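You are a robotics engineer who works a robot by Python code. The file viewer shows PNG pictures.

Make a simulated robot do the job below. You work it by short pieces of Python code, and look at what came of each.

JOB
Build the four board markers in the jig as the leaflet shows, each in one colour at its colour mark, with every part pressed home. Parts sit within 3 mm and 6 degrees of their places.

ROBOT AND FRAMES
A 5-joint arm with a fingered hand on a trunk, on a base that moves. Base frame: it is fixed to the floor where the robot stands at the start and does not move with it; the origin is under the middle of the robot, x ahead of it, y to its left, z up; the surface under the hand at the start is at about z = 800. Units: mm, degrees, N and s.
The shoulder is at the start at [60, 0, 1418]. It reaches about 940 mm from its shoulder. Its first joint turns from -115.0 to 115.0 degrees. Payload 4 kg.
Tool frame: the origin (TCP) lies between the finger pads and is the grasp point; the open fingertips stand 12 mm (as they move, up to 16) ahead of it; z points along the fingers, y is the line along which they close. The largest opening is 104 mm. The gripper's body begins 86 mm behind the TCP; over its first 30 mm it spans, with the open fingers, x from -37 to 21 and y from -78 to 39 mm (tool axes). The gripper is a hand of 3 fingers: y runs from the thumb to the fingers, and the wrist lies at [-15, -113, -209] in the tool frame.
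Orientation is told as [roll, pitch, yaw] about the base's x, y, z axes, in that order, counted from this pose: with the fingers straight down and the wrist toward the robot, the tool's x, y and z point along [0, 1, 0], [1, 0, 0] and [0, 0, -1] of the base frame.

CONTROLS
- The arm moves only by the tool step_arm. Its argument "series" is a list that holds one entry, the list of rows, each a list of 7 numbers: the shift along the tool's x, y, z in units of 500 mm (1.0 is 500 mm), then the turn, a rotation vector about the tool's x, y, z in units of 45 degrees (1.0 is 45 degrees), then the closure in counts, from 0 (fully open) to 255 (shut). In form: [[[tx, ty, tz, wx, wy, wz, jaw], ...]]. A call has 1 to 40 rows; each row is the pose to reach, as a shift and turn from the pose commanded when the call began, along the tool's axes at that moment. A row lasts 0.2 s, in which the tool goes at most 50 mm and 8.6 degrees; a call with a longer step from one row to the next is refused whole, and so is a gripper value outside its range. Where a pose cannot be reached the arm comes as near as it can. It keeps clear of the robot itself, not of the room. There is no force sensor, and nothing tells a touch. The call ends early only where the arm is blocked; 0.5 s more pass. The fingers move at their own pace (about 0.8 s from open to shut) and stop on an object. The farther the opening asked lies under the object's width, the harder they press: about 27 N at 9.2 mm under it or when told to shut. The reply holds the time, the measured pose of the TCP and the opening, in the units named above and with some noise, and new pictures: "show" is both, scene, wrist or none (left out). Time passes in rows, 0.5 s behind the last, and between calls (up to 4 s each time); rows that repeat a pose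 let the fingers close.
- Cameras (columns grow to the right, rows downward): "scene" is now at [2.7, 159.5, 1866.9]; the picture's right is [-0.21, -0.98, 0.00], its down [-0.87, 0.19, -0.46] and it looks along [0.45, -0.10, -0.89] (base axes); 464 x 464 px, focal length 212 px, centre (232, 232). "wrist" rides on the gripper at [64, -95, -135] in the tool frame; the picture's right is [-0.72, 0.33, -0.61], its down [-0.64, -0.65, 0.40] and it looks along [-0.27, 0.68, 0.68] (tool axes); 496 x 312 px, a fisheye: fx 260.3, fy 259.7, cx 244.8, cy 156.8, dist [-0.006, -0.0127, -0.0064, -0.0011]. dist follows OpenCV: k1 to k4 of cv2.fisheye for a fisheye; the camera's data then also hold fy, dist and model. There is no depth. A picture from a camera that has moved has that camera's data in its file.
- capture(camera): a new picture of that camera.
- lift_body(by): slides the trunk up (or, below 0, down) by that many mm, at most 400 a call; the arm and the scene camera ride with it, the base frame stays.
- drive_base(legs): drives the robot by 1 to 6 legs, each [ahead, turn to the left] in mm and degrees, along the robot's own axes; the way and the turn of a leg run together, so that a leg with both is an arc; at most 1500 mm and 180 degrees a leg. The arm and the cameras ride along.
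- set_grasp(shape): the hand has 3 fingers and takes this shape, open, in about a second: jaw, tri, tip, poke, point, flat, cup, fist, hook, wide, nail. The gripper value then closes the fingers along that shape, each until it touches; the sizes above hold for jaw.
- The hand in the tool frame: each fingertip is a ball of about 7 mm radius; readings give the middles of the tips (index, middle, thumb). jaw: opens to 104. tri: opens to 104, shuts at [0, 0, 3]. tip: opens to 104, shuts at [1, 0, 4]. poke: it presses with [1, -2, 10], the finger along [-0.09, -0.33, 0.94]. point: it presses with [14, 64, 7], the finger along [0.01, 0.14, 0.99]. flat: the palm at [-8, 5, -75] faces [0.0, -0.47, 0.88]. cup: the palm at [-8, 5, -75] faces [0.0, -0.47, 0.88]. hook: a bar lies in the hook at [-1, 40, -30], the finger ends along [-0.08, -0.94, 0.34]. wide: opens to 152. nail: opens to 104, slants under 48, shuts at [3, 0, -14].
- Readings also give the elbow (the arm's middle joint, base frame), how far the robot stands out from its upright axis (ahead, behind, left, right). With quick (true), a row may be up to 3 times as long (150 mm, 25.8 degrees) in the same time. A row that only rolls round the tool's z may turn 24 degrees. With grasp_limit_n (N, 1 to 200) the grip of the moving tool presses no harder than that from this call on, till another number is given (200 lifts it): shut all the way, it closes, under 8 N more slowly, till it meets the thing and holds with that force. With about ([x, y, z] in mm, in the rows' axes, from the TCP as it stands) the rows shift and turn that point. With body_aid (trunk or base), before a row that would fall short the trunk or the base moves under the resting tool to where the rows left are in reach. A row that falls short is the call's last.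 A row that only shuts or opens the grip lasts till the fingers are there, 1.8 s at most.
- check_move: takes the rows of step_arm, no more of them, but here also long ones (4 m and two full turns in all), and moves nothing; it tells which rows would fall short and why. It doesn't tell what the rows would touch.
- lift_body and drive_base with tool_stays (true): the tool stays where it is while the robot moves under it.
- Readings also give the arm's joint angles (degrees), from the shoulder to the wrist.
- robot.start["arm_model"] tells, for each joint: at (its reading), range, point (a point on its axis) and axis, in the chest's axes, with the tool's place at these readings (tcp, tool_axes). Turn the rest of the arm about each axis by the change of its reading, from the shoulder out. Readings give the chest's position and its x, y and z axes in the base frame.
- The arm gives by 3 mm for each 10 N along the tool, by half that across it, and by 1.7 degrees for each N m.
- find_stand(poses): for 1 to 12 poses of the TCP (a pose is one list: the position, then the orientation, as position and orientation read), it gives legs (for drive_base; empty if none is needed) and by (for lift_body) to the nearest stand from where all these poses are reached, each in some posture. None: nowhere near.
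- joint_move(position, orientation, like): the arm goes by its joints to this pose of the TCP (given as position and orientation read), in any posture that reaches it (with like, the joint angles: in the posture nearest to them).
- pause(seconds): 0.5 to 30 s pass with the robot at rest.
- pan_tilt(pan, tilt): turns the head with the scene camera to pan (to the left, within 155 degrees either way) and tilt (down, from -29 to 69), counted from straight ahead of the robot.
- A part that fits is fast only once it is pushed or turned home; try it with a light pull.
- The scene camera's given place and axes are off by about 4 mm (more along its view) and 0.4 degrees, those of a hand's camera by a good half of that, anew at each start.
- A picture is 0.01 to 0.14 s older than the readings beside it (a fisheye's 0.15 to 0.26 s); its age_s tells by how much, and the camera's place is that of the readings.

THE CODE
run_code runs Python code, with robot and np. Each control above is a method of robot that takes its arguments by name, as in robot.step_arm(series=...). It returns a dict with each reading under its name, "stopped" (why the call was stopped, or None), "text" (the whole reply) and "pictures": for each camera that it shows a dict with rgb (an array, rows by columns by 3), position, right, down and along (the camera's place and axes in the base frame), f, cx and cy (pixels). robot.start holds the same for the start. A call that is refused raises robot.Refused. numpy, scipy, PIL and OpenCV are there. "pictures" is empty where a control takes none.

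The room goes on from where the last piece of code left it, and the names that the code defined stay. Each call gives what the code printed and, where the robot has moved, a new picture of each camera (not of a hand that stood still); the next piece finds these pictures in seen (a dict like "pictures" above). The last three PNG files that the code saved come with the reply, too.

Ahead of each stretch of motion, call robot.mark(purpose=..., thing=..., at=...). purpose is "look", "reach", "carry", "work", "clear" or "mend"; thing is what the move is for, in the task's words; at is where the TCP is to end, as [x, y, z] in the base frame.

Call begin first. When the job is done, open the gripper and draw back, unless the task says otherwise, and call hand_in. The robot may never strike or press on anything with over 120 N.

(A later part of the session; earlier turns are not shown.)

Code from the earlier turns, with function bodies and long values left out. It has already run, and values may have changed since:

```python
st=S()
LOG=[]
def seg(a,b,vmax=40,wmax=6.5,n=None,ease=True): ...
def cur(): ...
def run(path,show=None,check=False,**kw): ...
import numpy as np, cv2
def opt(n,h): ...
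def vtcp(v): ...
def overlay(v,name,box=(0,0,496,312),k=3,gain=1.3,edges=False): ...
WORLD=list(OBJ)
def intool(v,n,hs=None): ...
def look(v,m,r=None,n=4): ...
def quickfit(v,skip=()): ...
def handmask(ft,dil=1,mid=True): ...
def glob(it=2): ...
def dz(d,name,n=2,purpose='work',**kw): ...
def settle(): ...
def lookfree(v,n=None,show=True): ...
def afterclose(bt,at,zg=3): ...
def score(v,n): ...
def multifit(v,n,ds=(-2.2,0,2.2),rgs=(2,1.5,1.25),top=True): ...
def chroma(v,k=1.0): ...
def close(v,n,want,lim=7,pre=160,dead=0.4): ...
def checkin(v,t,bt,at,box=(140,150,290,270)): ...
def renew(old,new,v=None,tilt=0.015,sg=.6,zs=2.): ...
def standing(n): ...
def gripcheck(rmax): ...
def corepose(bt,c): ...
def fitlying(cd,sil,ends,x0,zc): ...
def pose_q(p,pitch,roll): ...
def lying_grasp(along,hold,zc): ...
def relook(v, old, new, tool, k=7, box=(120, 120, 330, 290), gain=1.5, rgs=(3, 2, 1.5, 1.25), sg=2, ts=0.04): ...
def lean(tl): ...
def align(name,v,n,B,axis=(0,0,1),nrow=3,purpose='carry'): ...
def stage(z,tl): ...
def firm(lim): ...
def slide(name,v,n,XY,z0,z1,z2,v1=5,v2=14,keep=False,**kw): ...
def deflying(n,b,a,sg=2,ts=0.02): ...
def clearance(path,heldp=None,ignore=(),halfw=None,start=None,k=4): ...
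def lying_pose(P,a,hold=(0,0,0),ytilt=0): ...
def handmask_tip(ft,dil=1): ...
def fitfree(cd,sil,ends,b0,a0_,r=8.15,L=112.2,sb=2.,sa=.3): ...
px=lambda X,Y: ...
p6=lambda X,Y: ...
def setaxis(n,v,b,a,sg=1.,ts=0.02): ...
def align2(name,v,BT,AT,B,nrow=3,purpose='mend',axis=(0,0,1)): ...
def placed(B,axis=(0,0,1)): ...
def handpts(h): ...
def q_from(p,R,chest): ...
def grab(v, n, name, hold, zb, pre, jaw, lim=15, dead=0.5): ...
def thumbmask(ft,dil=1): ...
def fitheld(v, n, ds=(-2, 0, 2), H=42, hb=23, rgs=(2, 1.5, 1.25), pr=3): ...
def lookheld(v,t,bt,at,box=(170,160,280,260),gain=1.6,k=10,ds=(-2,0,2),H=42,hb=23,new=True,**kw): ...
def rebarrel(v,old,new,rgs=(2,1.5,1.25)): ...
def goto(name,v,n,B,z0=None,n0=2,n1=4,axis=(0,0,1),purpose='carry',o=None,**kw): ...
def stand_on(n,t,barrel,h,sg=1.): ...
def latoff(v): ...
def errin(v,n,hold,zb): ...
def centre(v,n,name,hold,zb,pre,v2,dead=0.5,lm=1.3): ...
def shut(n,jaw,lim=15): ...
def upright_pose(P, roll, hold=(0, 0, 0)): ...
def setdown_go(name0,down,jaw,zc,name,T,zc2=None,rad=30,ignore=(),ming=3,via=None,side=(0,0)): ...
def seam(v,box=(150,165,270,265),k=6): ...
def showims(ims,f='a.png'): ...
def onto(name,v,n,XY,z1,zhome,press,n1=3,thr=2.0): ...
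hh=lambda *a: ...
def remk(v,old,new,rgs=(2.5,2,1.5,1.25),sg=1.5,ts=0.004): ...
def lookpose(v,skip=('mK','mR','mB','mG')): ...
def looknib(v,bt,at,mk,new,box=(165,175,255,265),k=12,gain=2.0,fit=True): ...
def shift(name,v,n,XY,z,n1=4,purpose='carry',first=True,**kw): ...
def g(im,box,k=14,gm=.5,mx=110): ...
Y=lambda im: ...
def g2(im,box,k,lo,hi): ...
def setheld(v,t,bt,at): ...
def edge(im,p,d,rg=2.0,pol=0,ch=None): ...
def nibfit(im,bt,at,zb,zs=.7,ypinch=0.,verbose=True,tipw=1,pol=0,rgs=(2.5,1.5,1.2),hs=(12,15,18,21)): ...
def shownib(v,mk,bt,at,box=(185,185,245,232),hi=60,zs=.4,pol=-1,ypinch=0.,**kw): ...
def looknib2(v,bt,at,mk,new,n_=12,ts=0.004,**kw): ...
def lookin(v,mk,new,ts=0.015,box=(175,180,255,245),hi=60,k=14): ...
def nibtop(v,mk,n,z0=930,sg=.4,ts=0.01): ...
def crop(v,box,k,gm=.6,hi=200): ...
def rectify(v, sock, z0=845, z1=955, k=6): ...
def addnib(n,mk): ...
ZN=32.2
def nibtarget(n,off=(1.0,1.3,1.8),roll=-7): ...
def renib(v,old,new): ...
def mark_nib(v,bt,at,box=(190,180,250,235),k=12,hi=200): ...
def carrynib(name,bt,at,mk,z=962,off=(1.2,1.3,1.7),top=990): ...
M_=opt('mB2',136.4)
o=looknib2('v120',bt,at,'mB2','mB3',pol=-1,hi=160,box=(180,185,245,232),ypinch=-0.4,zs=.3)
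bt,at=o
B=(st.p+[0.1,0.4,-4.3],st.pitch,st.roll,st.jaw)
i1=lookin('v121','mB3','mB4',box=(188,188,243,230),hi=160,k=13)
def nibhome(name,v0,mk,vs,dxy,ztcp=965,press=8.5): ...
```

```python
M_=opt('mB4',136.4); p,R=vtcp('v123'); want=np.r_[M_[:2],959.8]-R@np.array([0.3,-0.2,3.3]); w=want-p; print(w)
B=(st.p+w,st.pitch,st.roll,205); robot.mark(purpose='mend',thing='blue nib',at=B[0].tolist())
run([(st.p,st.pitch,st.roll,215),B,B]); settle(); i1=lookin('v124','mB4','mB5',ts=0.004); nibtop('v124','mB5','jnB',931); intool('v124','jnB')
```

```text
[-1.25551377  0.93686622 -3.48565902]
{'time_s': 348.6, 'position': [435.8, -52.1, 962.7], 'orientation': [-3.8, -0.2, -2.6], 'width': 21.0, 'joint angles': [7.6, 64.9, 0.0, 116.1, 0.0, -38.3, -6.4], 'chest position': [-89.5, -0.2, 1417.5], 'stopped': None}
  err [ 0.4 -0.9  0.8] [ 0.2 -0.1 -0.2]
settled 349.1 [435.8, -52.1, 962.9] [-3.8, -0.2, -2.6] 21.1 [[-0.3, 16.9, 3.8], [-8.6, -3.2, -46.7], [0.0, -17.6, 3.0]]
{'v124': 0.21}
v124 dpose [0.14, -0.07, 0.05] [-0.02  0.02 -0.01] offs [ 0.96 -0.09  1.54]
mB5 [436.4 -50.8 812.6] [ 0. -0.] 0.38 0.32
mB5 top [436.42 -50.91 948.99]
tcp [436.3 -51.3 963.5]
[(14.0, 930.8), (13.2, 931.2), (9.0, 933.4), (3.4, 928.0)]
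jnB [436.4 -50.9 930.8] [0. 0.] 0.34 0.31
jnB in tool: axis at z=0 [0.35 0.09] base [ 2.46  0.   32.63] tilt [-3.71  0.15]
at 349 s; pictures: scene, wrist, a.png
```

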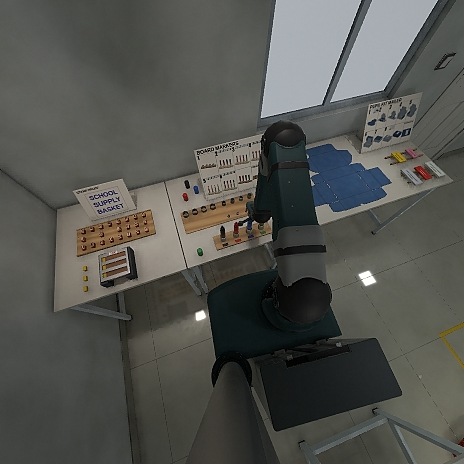

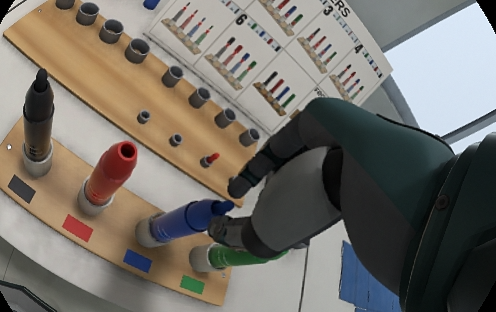

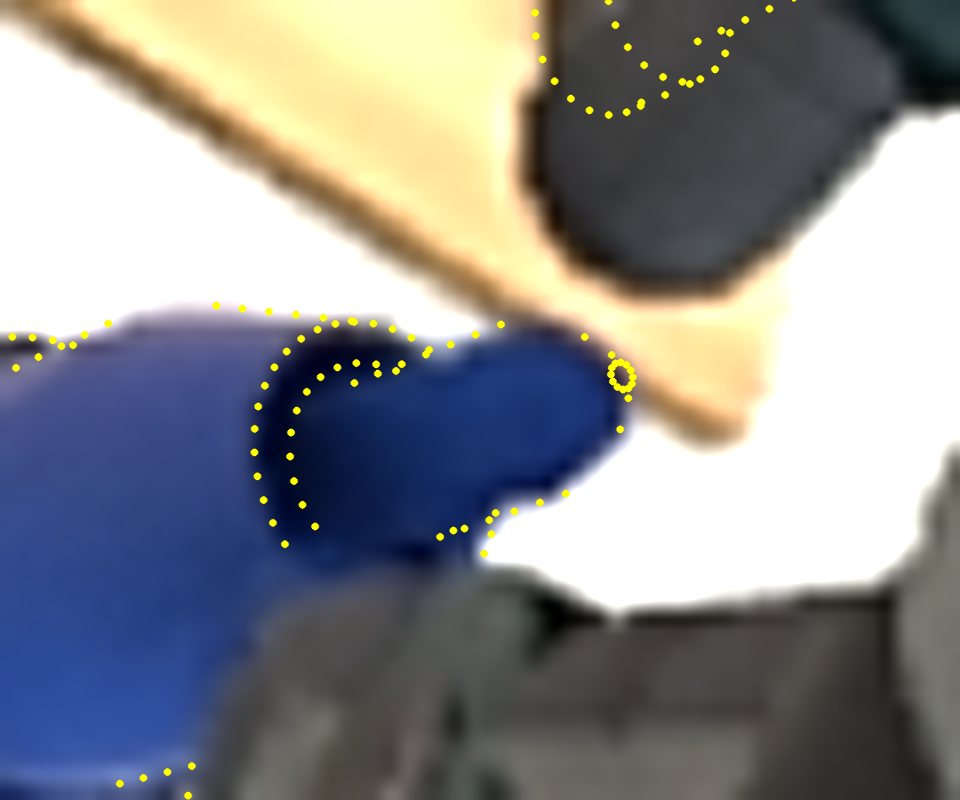

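```python
def nibpress(name,v0,mk,vs,press=5.8,pull=9.3,lim=14):
    robot.mark(purpose='work',thing=name,at=(st.p-[0,0,press]).tolist())
    r=run([cur()[:3]+(246,)]*3,grasp_limit_n=7); r=run(seg(cur(),(st.p-[0,0,press],)+cur()[1:],n=3),grasp_limit_n=lim); print(r['fingertips']); settle()
    look(vs[0],handmask(st.last['fingertips'])); quickfit(vs[0],[m for m in WORLD if m[0]=='m']); print('tcp',vtcp(vs[0])[0].round(1))
    dz(pull,name,n=3); settle(); look(vs[1],handmask(st.last['fingertips'])); quickfit(vs[1],[m for m in WORLD if m[0]=='m']); print('tcp',vtcp(vs[1])[0].round(1))
    showims([rectify(v,mk,k=7) for v in (v0,*vs)],'b.png'); showims([crop(v,(180,185,245,240),11) for v in vs])
nibpress('blue nib','v124','mB5',('v125','v126'))
```

```text
{'time_s': 351.0, 'position': [435.8, -52.1, 962.9], 'orientation': [-3.8, -0.2, -2.6], 'width': 6.9, 'joint angles': [7.6, 64.9, 0.0, 116.1, 0.0, -38.3, -6.4], 'chest position': [-89.6, -0.1, 1417.5], 'stopped': None}
  err [ 0.4 -0.9  1. ] [ 0.2 -0.1 -0.2]
{'time_s': 352.1, 'position': [437.3, -51.3, 960.1], 'orientation': [-3.8, -0.2, -2.5], 'width': 5.9, 'joint angles': [7.5, 65.5, 0.0, 115.6, 0.0, -38.5, -6.3], 'chest position': [-89.1, -0.8, 1417.9], 'stopped': None}
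  err [ 1.9 -0.1  4. ] [ 0.2 -0.1 -0.1]
[[1.1, 7.1, 3.8], [-9.4, -2.6, -59.1], [-0.1, -10.9, 1.9]]
settled 352.6 [437.3, -51.4, 959.6] [-3.8, -0.2, -2.5] 5.9 [[1.1, 7.1, 3.8], [-9.0, -2.1, -58.3], [0.3, -9.5, 2.2]]
{'v125': 0.19}
v125 dpose [-0.66, 0.23, 0.55] [ 0.    0.03 -0.07] offs [2.03 1.07 4.27]
tcp [437.4 -50.1 960.4]
{'time_s': 353.9, 'position': [437.1, -52.0, 967.1], 'orientation': [-3.9, -0.1, -2.6], 'width': 4.4, 'joint angles': [7.6, 64.4, 0.0, 116.4, 0.0, -38.0, -6.4], 'chest position': [-88.7, -0.3, 1417.9], 'stopped': None}
  err [ 1.7 -0.8  1.7] [ 0.1  0.  -0.2]
[[1.9, 8.2, 3.9], [-9.7, -1.8, -56.6], [0.2, -11.1, 2.6]]
settled 354.5 [437.2, -52.0, 967.0] [-3.9, -0.1, -2.6] 5.7 [[0.8, 7.2, 3.7], [-9.7, -1.8, -56.6], [0.4, -9.5, 2.1]]
{'v126': 0.2}
v126 dpose [-0.33, 0.23, 0.2] [ 0.03 -0.01 -0.04] offs [1.68 0.02 1.31]
tcp [437.  -51.1 966.8]
at 355 s; pictures: scene, wrist, b.png, a.png
```

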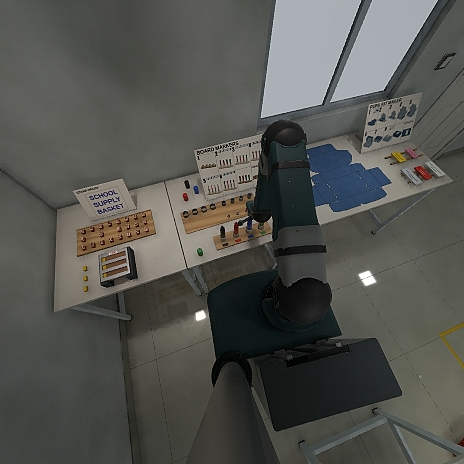

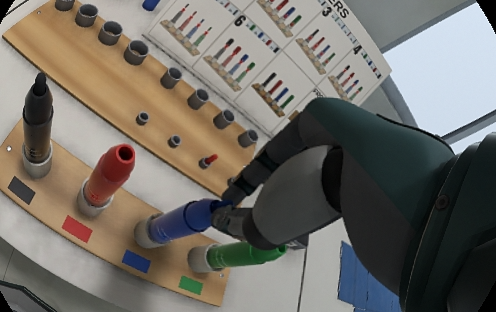

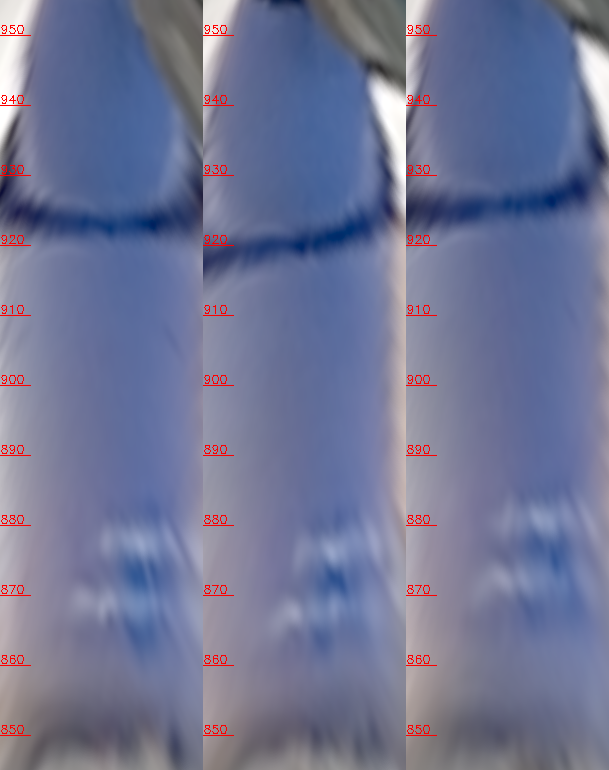

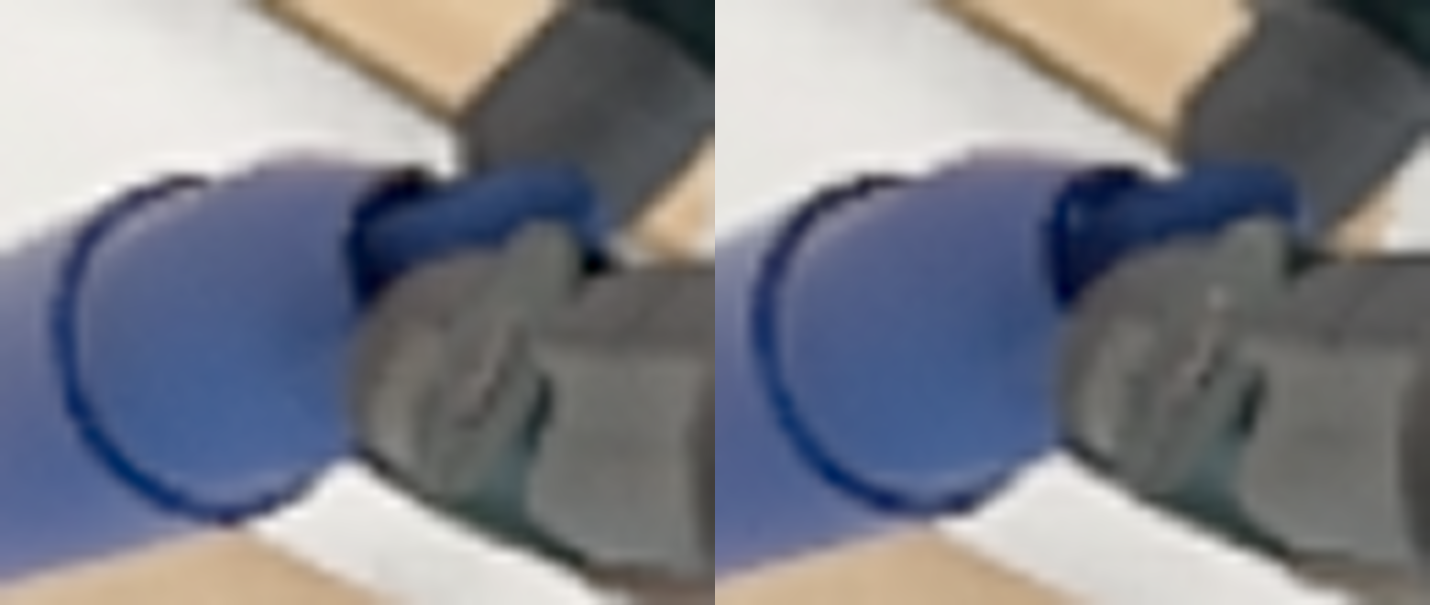

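```python
addnib('jnB2','mB5'); HN=(0.2,-0.3,3.3)
T=nibtarget('nR',off=(1.5,0.6,1.7))
setdown_go('blue nib',4.2,205,995,'red nib',T,zc2=930,rad=[15,45],ignore=('nR','jnB2'),ming=1.5,side=(-0.6,-0.8))
lookfree('v127','nR',False); overlay('v127','a.png',(185,165,275,255),10,1.8); print(errin('v127','nR',HN,ZN)[0],latoff('v127')[0])
```

```text
gaps [('mB5', 7.2, 'hand0', [435.0, -51.0, 966.0]), ('hnR', 13.0, 'hand0', [572.0, -70.0, 840.0]), ('mR', 26.9, 'hand16', [572.0, -70.0, 840.0]), ('nG', 42.2, 'hand5', [572.0, -70.0, 840.0])]
10
{'time_s': 355.5, 'position': [437.0, -53.0, 963.0], 'orientation': [-3.9, -0.1, -2.6], 'width': 4.5, 'joint angles': [7.7, 65.0, 0.0, 115.9, 0.0, -38.2, -6.5], 'chest position': [-88.7, -0.2, 1417.9], 'stopped': None}
  err [ 2.2 -1.   1.8] [ 0.1  0.  -0.1]
{'time_s': 356.8, 'position': [435.5, -53.3, 963.8], 'orientation': [-3.9, -0.1, -2.6], 'width': 20.1, 'joint angles': [7.7, 64.8, 0.0, 116.2, 0.0, -38.3, -6.5], 'chest position': [-88.7, -0.2, 1417.9], 'stopped': None}
  err [ 0.7 -1.3  1.6] [ 0.1  0.  -0.1]
{'time_s': 359.2, 'position': [569.6, -69.3, 840.6], 'orientation': [-3.9, 0.0, -2.6], 'width': 20.2, 'joint angles': [7.7, 91.5, 0.0, 69.2, 0.0, -18.0, -6.5], 'chest position': [-88.7, -0.3, 1417.9], 'stopped': None}
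  err [-1.3  1.9  1.7] [ 0.3 -0.  -0.3]
settled 359.7 [569.7, -69.1, 840.8] [-3.9, -0.1, -2.6] 20.2 [[-0.3, 17.3, 4.9], [-7.6, -4.1, -48.0], [0.7, -18.0, 2.6]]
{'v127': 0.17}
v127 dpose [0.63, 0.07, 0.03] [-0.03 -0.12 -0.08] offs [0.07 1.63 1.14]
nR in tool: axis at z=0 [-1.02  1.18] base [ 1.18  1.08 31.74] tilt [-3.96  0.17]
[-0.98675055  1.46675934 -0.45968775] 1.6230423953917628
at 360 s; pictures: scene, wrist, a.png
```

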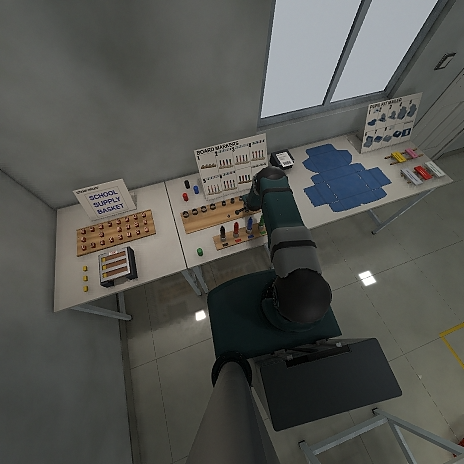

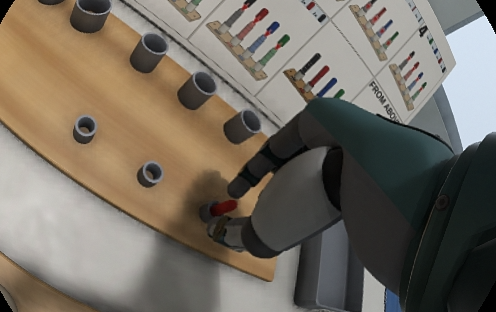

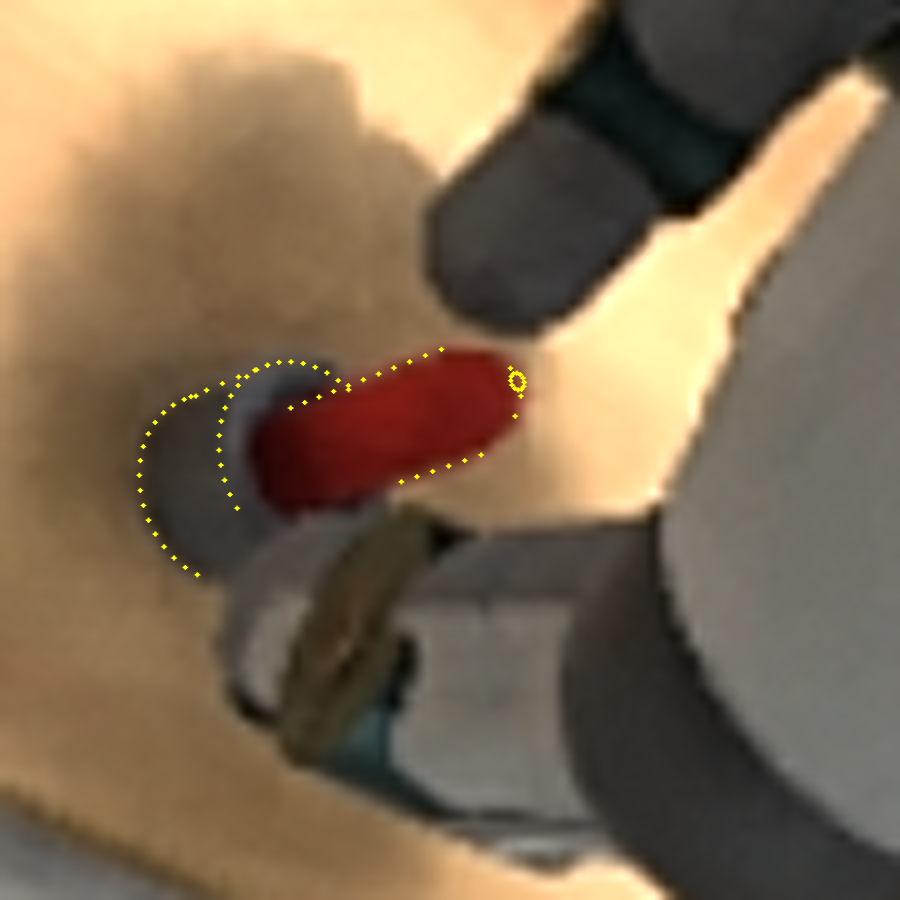

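```python
def nibclose(v,n,vs):
    d,bt,at=errin(v,n,HN,ZN)
    r=run([(st.p,st.pitch,st.roll,246)]*3,grasp_limit_n=7); WORLD.remove(n); settle(); look(vs,handmask(st.last['fingertips']))
    showims([mark_nib(v,bt,at),mark_nib(vs,bt,at)]); return bt,at
d,bt,at=centre('v127','nR','red nib',HN,ZN,205,'v128',dead=0.4,lm=0.8)
if abs(d[0])<0.5 and abs(d[1])<1.0 and abs(d[2])<1.5: bt,at=nibclose('v128','nR','v129')
```

```text
err [-0.99  1.47 -0.46] lat 1.62 shift [-0.41  1.51 -0.5 ]
{'time_s': 360.2, 'position': [569.7, -69.1, 840.9], 'orientation': [-3.9, -0.1, -2.6], 'width': 20.2, 'joint angles': [7.7, 91.4, 0.0, 69.3, 0.0, -18.1, -6.5], 'chest position': [-88.7, -0.3, 1417.9], 'stopped': None}
  err [-2.7  2.5  1.5] [ 0.3 -0.1 -0.3]
settled 360.7 [569.7, -69.1, 840.9] [-3.9, -0.1, -2.6] 20.2 [[-0.3, 17.3, 4.9], [-7.6, -4.1, -48.0], [0.7, -18.0, 2.6]]
{'v128': 0.18}
v128 dpose [0.35, 0.04, -0.13] [-0.05 -0.1  -0.08] offs [-1.38  1.99  0.87]
err now [-0.91  1.41 -0.21]
at 361 s; pictures: scene, wrist
```

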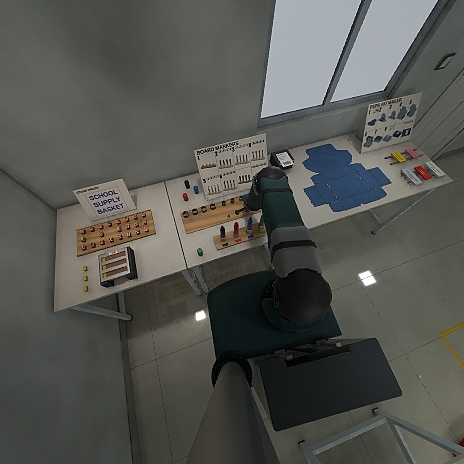

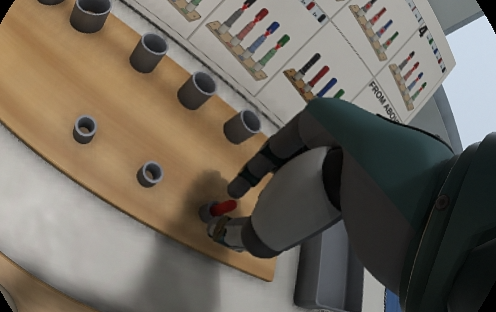

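```python
print(LOG[-1][1]['text']); print([ (r_['time_s']) for c_,r_ in LOG[-5:]])
```

```text
time_s: 360.2
position: [569.7, -69.1, 840.9]
orientation: [-3.9, -0.1, -2.6]
width: 20.2
shape: tip
fingertips: [[-0.3, 17.3, 4.9], [-7.6, -4.1, -48.0], [0.7, -18.0, 2.6]]
joint angles: [7.7, 91.4, 0.0, 69.3, 0.0, -18.1, -6.5]
elbow: [305.4, -44.5, 1374.1]
joints allow a turn about the tool's z of: [0.0, 0.0]
trunk travel left (down, up): [-931.0, 59.0]
robot x, y, heading: [-91.0, -3.6, -0.4]
stands out: [703.0, 286.0, 326.0, 326.0]
chest position: [-88.7, -0.3, 1417.9]
chest axes: [[1.0, -0.0014, -0.0001], [0.0014, 1.0, 0.0], [0.0001, 0.0, 1.0]]
head pan, tilt: [-12.2, 62.6]
[353.9, 355.5, 356.8, 359.2, 360.2]
at 361 s; pictures: none, as the robot has not moved
```

```python
tgt=st.p+st.R@np.array([-0.55,0.4,0]); robot.mark(purpose='reach',thing='red nib',at=tgt.tolist()); run([(tgt,st.pitch,st.roll,205)]*2); lookfree('v129',None,False); d=errin('v129','nR',HN,ZN)[0]; print(d)
if abs(d[0])<0.55 and abs(d[1])<1.1 and abs(d[2])<1.5: bt,at=nibclose('v129','nR','v130')
```

```text
{'time_s': 361.2, 'position': [572.2, -71.1, 839.1], 'orientation': [-4.0, -0.1, -2.5], 'width': 20.2, 'joint angles': [7.8, 91.6, 0.0, 69.0, 0.0, -17.9, -6.5], 'chest position': [-88.6, -0.3, 1417.9], 'stopped': None}
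  err [-0.6  1.1 -0.3] [ 0.2 -0.1 -0.2]
settled 361.7 [572.1, -71.1, 839.1] [-4.0, -0.1, -2.5] 20.2 [[-0.3, 17.3, 4.9], [-7.6, -4.1, -48.0], [0.7, -18.0, 2.6]]
{'v129': 0.19}
v129 dpose [-0.51, 0.32, -0.04] [ 0.01 -0.05 -0.04] offs [-0.82  1.32  0.74]
[ 0.27504401  0.42341456 -0.37483199]
{'time_s': 363.4, 'position': [572.1, -71.1, 839.1], 'orientation': [-4.0, -0.1, -2.5], 'width': 5.4, 'joint angles': [7.8, 91.5, 0.0, 69.0, 0.0, -17.9, -6.5], 'chest position': [-88.7, -0.3, 1417.9], 'stopped': None}
  err [-0.7  1.1 -0.3] [ 0.2 -0.1 -0.2]
settled 363.9 [572.1, -71.1, 839.1] [-4.0, -0.1, -2.5] 6.1 [[0.7, 9.3, 4.4], [-8.0, -4.3, -49.8], [-0.3, -9.5, 3.3]]
at 364 s; pictures: scene, wrist, a.png
```

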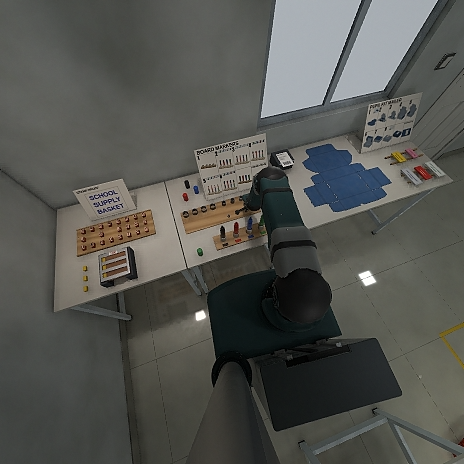

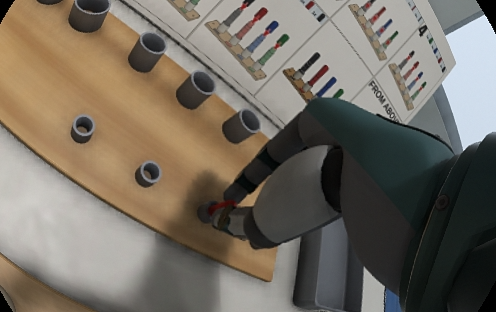

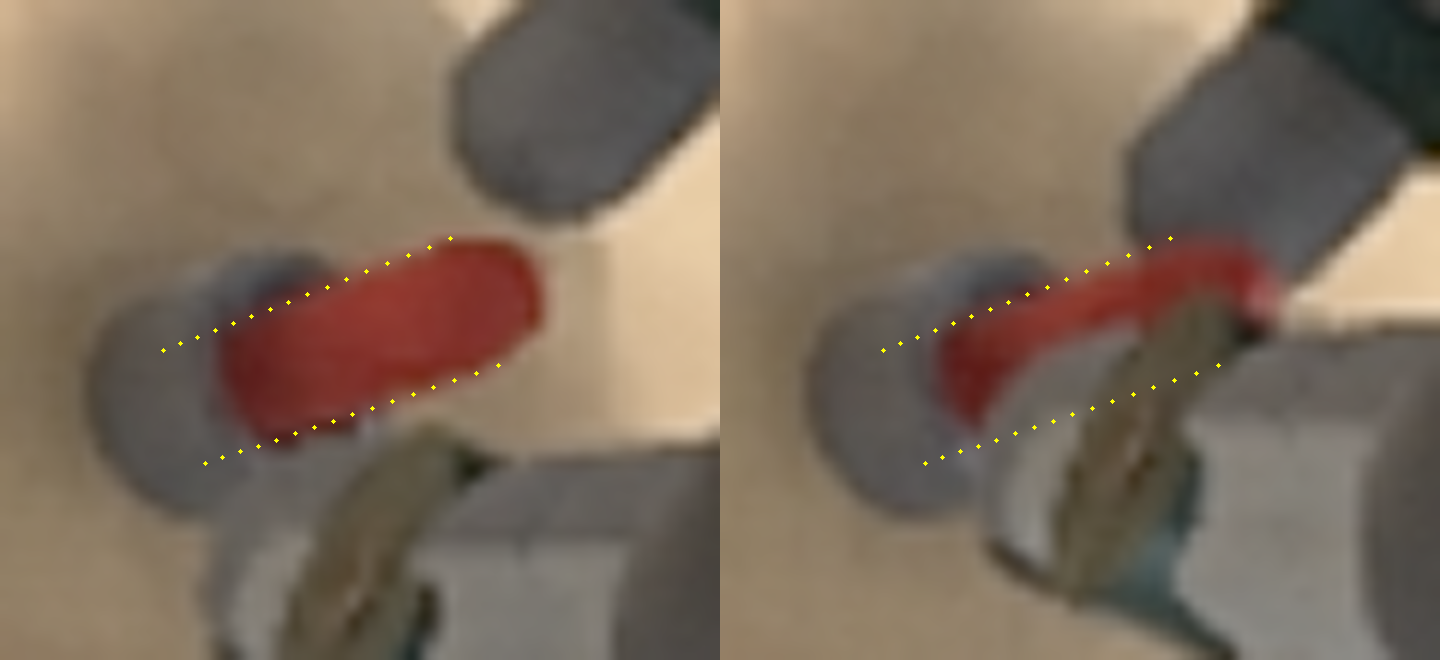

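```python
carrynib('red nib',bt,at,'mR',off=(0.8,1.3,1.7)); settle(); o=looknib2('v131',bt,at,'mR','mR2',pol=0,hi=180,box=(175,185,245,232),ypinch=0.4,zs=.3)
```

```text
gaps [('mR', 11.3, 'part', [426.0, 22.0, 992.0]), ('mR', 33.4, 'hand16', [573.0, -72.0, 850.0]), ('jnB2', 40.0, 'hand15', [573.0, -72.0, 850.0]), ('nG', 42.5, 'hand0', [573.0, -72.0, 850.0])]
{'time_s': 367.6, 'position': [427.0, 22.2, 993.7], 'orientation': [-3.9, -0.1, 6.5], 'width': 5.6, 'joint angles': [-1.4, 59.4, 0.0, 121.4, 0.0, -38.2, -6.5], 'chest position': [-88.7, -0.2, 1417.9], 'stopped': None}
  err [ 0.6 -0.1  1.5] [ 0.1  0.  -0.1]
settled 368.1 [427.1, 22.2, 993.8] [-3.9, -0.1, 6.5] 5.8 [[0.9, 10.5, 2.5], [-7.6, -3.0, -55.1], [1.2, -10.4, 1.8]]
{'v131': 0.24}
v131 dpose [-0.28, -0.05, -0.49] [-0.01  0.02 -0.04] offs [ 0.99 -0.02  1.92]
mR2 [427.1  24.5 812.6] [-0. -0.] 0.42 0.31
mR2 top [427.05  24.4  948.99]
res [-0.  -0.1  0.1 -0.  -0.   0.1 -0.  -0.2  0.4  0.3 -0.1  0.1  0.1 -1.1] base [ 1.99  1.4  31.97] tilt [-0.3 -4.8] pinch [ 1.86 -1.03]
nib end [428.91  22.28 962.11] world tilt [-5.4  3. ] err [ 1.85 -2.12 13.11]
at 368 s; pictures: scene, wrist, a.png
```

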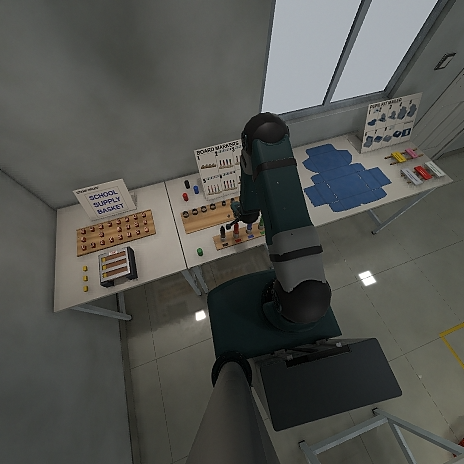

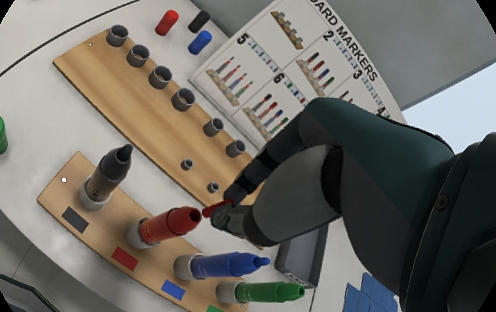

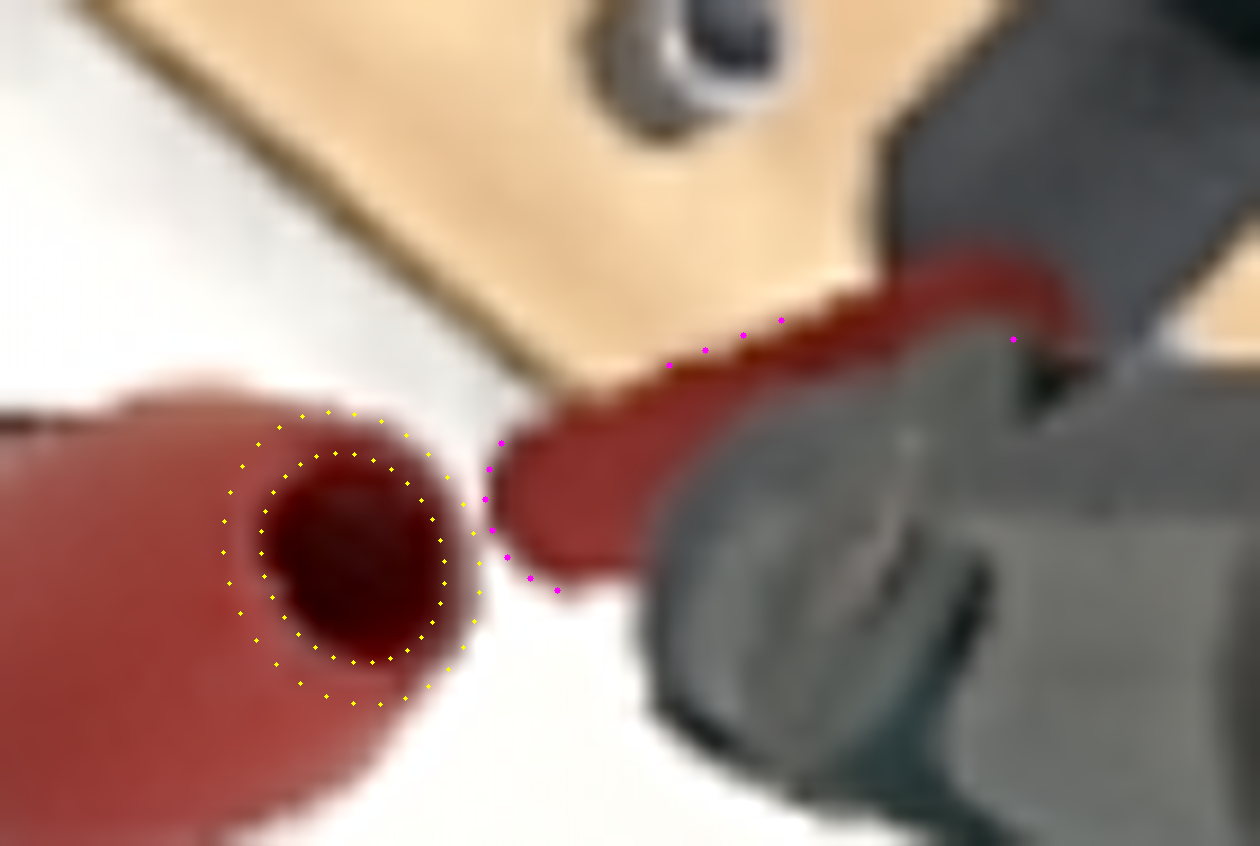

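```python
o=shownib('v131','mR2',np.array([2,1.4,32.]),np.array([-.06,-.02,-1]),pol=0,hi=180,ypinch=0.8,zs=.3,tipw=0); bt,at=o; M_=opt('mR2',136.4)
shift('red nib','v131','Hv131',M_-[0,0.2,0],951.5,n1=4,first=False); settle(); o=looknib2('v132',bt,at,'mR2','mR3',pol=-1,hi=180,box=(180,185,245,232),ypinch=0.8,zs=.3,tipw=0)
```

```text
res [ 0.1 -0.1  0.1 -0.1 -0.  -0.   0.1 -0.1  0.2  0.  -0.1 -0.   0.  -0. ] base [ 2.16  1.32 32.01] tilt [-3.6 -1. ] pinch [0.35 0.79]
nib end [428.8   22.43 962.06] world tilt [-1.2  0.1] err [ 1.75 -1.96 13.07]
corr [-1.75  1.76  0.  ]
{'time_s': 369.2, 'position': [425.8, 25.2, 982.6], 'orientation': [-3.8, -0.1, 6.7], 'width': 5.8, 'joint angles': [-1.7, 61.3, 0.0, 120.5, 0.0, -39.1, -6.3], 'chest position': [-88.7, -0.2, 1417.9], 'stopped': None}
  err [1.1 1.1 0.9] [ 0.2  0.  -0.2]
settled 369.7 [425.6, 25.1, 982.6] [-3.8, -0.1, 6.6] 5.9 [[0.9, 10.5, 2.5], [-7.8, -2.8, -54.1], [-0.2, -10.7, 2.3]]
{'v132': 0.22}
v132 dpose [0.02, -0.08, 0.38] [-0.05 -0.08 -0.03] offs [0.95 0.94 1.43]
mR3 [427.1  24.7 812.6] [-0.1 -0. ] 0.41 0.3
mR3 top [426.95  24.63 948.99]
res [ 0.4 -0.   0.1 -0.1 -0.1  0.4 -0.1 -0.3 -0.   0.2 -0.  -0.   0.  -0. ] base [ 1.88  1.02 32.01] tilt [-2.4 -0.5] pinch [0.66 0.79]
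nib end [426.74  24.92 951.03] world tilt [-0.8  1.2] err [-0.2   0.29  2.04]
at 370 s; pictures: scene, wrist, a.png
```

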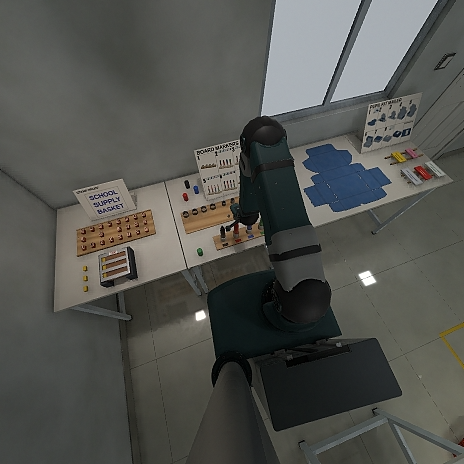

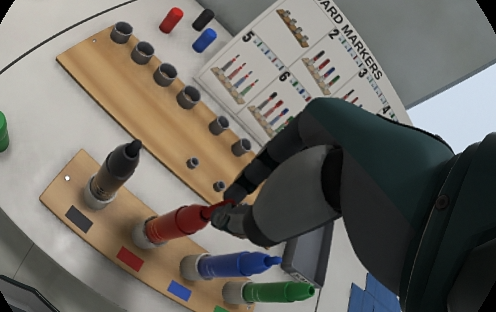

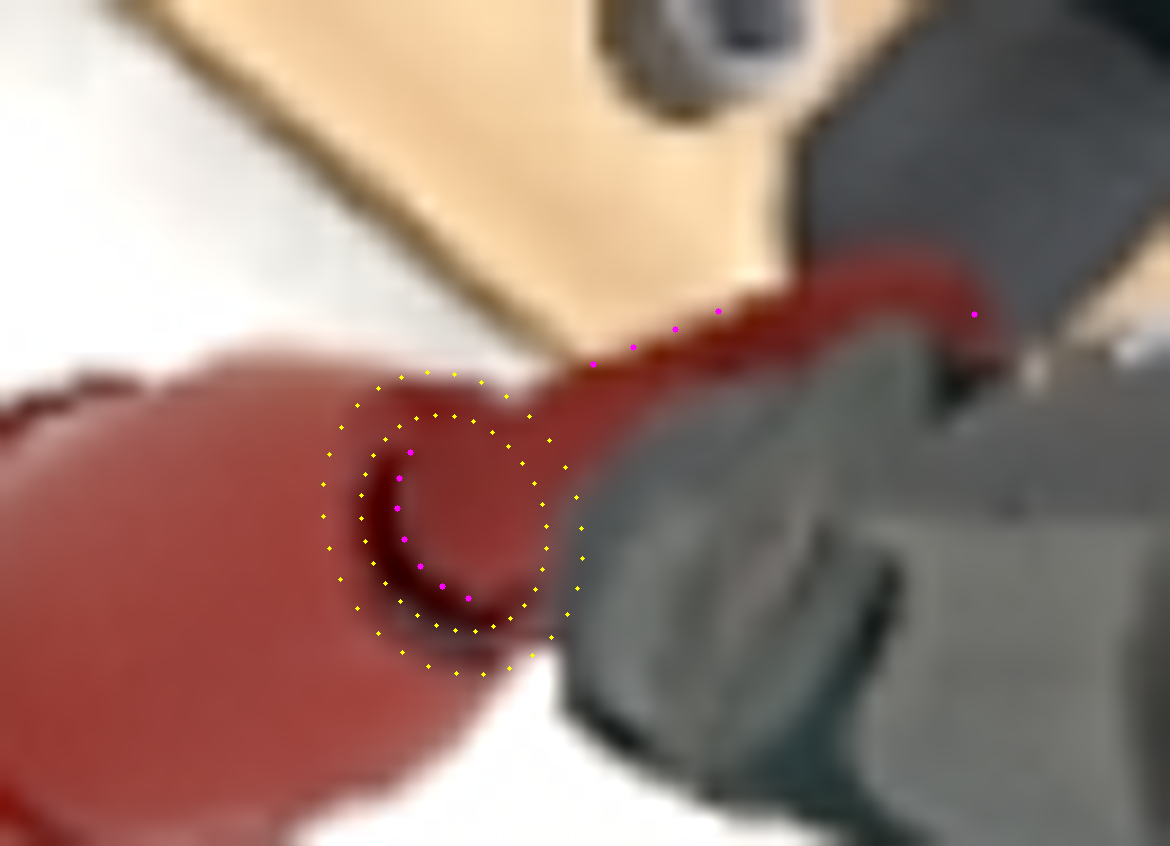

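```python
bt,at=o
B=(st.p+[0.15,0,-4.8],st.pitch,st.roll,st.jaw); robot.mark(purpose='work',thing='red nib',at=B[0].tolist()); run(seg(cur(),B,n=2,ease=False)); settle()
i1=lookin('v133','mR3','mR4',box=(188,188,243,230),hi=180,k=13); showims([crop('v132',(188,188,243,230),13,.7,180),i1])
```

```text
{'time_s': 370.6, 'position': [426.1, 25.6, 980.0], 'orientation': [-3.7, -0.2, 6.8], 'width': 5.6, 'joint angles': [-1.8, 62.0, 0.0, 120.1, 0.0, -39.5, -6.2], 'chest position': [-88.9, -0.3, 1417.9], 'stopped': None}
  err [1.3 1.5 3.1] [ 0.3 -0.  -0. ]
settled 371.1 [426.0, 25.7, 979.8] [-3.7, -0.2, 6.8] 6.0 [[1.0, 9.3, 3.5], [-7.5, -2.8, -56.8], [0.6, -9.0, 3.3]]
{'v133': 0.25}
v133 dpose [-0.54, -0.17, -0.53] [-0.04 -0.01 -0.1 ] offs [0.63 1.69 2.43]
mR4 [427.   24.9 812.6] [-0.2  0.1] 0.75 0.49
mR4 top [426.47  25.11 948.99]
tcp [425.4  25.7 979.3]
at 371 s; pictures: scene, wrist, a.png
```

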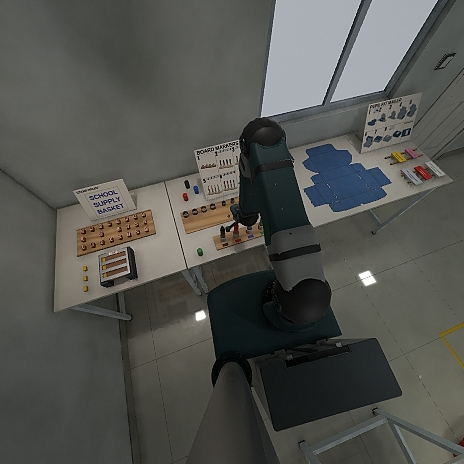

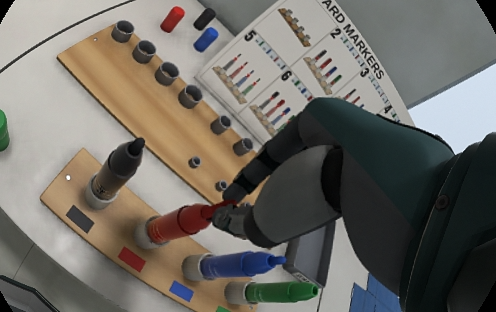

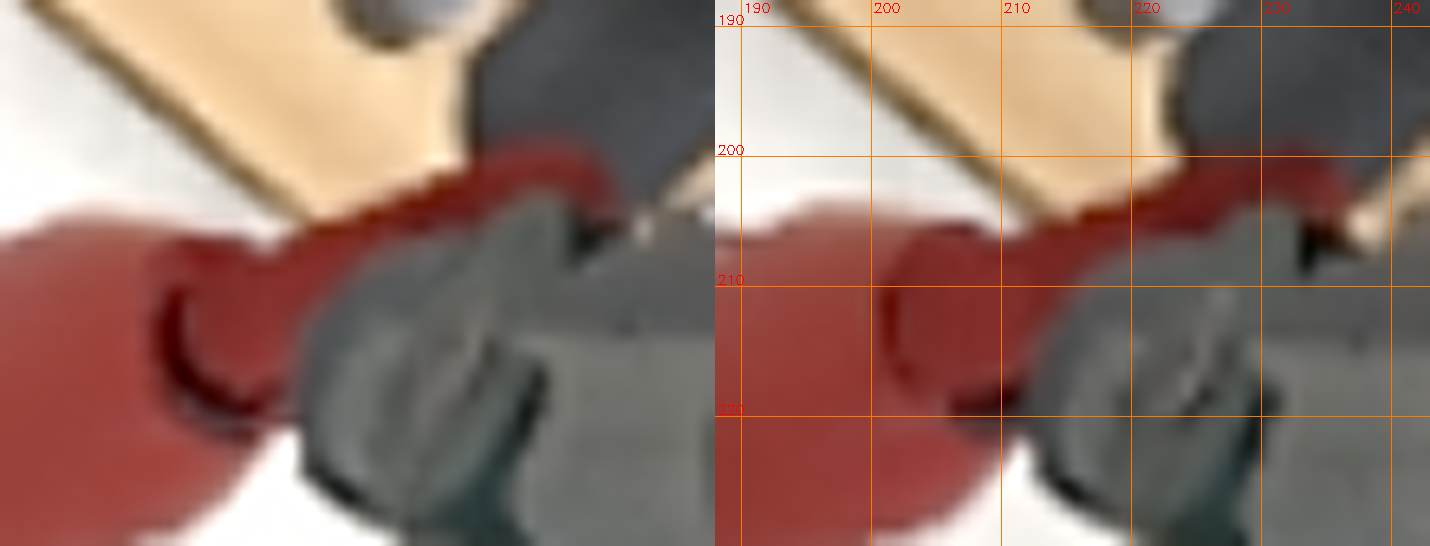

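```python
import inspect
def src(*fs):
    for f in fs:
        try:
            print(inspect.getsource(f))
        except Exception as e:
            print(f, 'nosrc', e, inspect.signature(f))
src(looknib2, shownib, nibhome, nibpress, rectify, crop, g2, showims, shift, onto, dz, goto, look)
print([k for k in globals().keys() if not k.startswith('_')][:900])
```

```text
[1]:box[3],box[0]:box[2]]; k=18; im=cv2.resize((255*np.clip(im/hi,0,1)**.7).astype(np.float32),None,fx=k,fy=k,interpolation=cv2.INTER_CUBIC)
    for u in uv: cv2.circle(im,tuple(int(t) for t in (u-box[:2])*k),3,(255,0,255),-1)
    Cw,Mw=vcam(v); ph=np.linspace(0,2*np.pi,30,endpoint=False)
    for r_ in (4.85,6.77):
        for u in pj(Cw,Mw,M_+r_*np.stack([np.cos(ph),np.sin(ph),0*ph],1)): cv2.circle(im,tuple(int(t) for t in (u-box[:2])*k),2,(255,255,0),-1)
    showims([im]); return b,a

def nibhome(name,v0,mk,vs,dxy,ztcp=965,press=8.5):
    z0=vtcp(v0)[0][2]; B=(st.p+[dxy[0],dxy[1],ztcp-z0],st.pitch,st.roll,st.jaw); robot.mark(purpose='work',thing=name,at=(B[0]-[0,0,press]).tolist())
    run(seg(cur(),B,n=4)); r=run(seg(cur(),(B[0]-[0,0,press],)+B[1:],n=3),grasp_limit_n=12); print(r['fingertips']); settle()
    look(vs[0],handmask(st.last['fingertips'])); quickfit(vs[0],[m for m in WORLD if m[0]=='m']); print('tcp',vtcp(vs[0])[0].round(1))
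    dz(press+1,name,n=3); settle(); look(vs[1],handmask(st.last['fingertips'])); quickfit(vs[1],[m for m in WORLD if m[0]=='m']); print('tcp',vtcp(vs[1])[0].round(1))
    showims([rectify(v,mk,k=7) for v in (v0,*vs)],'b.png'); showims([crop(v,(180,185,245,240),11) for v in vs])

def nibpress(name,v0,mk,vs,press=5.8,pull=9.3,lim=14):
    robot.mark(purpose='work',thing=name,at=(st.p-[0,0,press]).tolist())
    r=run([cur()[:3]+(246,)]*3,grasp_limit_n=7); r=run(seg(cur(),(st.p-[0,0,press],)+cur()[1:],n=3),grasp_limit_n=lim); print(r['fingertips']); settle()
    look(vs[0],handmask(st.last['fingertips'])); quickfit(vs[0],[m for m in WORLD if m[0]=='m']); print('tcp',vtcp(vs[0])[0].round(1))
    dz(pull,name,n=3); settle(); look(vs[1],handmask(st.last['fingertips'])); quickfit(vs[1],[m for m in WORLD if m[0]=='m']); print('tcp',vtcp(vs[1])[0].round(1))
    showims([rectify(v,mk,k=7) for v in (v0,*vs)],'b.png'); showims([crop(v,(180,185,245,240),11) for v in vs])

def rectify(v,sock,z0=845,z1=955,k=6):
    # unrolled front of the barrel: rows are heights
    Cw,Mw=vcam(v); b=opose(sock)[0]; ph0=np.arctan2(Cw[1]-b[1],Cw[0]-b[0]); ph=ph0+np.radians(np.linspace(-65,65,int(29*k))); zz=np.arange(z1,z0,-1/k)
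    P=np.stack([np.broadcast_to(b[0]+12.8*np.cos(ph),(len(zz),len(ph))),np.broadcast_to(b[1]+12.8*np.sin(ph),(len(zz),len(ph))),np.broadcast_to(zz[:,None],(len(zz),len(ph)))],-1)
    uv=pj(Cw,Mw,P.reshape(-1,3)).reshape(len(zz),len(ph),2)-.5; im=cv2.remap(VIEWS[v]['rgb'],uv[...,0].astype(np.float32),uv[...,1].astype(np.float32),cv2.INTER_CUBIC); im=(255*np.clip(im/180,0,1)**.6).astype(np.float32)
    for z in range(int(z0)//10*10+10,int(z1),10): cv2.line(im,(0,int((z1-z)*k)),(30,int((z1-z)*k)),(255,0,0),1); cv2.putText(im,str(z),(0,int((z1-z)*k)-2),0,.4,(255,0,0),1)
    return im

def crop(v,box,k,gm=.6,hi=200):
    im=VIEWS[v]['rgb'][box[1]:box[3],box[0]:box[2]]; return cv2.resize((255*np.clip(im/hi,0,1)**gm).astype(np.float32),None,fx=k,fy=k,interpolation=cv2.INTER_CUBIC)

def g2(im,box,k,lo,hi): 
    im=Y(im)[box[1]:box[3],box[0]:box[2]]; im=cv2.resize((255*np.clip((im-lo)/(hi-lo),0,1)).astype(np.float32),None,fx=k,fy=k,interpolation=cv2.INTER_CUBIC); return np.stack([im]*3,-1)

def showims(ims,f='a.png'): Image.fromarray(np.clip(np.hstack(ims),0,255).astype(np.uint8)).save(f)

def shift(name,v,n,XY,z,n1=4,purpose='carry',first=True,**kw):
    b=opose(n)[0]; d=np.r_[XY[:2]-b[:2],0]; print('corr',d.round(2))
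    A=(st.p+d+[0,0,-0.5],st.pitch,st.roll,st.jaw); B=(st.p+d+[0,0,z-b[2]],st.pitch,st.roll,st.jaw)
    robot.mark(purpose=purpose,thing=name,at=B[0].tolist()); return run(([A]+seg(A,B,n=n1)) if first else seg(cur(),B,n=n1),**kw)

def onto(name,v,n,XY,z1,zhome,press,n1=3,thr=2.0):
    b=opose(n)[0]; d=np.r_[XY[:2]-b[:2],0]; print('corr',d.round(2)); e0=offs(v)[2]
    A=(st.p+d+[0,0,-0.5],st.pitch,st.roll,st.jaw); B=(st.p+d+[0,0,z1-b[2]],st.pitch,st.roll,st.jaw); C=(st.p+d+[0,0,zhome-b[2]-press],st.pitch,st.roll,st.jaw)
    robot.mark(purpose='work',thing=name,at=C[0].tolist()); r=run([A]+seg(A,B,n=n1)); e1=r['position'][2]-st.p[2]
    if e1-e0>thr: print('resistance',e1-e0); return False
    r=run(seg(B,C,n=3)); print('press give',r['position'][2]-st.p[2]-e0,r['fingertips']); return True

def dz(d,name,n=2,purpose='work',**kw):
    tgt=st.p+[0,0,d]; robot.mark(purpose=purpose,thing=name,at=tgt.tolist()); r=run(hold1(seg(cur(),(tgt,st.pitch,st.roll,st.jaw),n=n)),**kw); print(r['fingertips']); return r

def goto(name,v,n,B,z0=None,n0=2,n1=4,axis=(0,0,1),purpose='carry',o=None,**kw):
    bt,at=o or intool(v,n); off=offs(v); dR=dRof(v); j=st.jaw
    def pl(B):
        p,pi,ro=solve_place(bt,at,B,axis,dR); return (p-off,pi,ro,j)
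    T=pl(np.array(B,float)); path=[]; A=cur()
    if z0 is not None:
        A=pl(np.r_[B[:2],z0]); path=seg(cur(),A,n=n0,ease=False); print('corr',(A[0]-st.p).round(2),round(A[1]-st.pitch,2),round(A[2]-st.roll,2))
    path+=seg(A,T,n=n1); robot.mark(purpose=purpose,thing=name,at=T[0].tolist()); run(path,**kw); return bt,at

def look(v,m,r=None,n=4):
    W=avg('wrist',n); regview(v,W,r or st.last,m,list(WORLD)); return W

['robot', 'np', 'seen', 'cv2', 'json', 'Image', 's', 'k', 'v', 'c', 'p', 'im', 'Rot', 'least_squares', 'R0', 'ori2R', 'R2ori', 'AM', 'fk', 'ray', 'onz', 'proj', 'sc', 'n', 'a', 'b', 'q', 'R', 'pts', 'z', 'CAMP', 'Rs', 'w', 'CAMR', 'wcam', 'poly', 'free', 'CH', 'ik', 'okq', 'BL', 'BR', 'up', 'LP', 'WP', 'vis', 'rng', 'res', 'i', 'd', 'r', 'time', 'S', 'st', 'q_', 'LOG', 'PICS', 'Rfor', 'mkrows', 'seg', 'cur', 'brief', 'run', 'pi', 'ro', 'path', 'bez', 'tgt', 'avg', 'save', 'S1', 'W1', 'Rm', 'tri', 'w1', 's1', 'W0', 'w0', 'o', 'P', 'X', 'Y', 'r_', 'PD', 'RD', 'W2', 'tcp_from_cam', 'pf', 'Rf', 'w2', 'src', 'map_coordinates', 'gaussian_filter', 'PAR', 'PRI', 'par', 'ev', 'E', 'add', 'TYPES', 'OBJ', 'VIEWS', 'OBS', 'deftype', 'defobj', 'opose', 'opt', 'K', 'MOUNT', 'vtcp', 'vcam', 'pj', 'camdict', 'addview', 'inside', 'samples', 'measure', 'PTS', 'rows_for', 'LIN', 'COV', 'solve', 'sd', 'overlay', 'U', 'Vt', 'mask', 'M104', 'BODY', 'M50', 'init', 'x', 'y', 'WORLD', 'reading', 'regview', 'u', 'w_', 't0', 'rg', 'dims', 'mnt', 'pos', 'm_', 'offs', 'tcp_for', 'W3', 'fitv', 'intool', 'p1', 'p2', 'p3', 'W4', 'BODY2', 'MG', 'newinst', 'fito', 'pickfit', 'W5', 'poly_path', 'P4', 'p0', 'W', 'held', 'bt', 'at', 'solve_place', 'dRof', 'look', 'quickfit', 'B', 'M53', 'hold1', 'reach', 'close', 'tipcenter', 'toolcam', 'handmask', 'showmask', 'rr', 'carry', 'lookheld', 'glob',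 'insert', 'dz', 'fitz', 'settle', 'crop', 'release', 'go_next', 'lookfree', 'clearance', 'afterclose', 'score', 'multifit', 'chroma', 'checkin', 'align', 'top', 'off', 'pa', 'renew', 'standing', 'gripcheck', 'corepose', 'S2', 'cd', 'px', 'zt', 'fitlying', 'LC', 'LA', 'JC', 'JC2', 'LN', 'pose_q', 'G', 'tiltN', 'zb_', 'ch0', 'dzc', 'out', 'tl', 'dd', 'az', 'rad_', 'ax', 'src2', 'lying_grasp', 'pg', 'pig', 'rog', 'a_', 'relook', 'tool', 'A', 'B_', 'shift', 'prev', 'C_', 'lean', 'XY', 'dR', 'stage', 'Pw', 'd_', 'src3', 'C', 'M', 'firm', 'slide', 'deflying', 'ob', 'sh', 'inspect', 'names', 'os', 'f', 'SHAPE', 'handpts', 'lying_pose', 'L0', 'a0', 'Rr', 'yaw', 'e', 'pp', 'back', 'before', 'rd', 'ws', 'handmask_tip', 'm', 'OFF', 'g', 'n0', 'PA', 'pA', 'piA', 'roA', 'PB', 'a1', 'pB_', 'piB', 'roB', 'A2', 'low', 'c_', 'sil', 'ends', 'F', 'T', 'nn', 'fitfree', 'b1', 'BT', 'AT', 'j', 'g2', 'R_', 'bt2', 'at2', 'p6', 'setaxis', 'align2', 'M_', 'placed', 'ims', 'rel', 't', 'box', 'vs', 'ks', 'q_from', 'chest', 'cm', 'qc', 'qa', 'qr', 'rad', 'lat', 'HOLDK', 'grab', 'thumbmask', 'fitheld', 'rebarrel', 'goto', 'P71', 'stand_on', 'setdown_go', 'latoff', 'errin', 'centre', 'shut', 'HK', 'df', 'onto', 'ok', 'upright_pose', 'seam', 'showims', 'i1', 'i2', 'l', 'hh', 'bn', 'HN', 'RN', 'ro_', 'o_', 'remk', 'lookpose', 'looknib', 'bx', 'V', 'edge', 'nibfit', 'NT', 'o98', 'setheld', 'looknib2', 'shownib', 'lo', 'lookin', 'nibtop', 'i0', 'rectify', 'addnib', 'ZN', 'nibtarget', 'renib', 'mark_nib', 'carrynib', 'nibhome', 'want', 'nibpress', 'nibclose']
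at 371 s; pictures: none, as the robot has not moved
```

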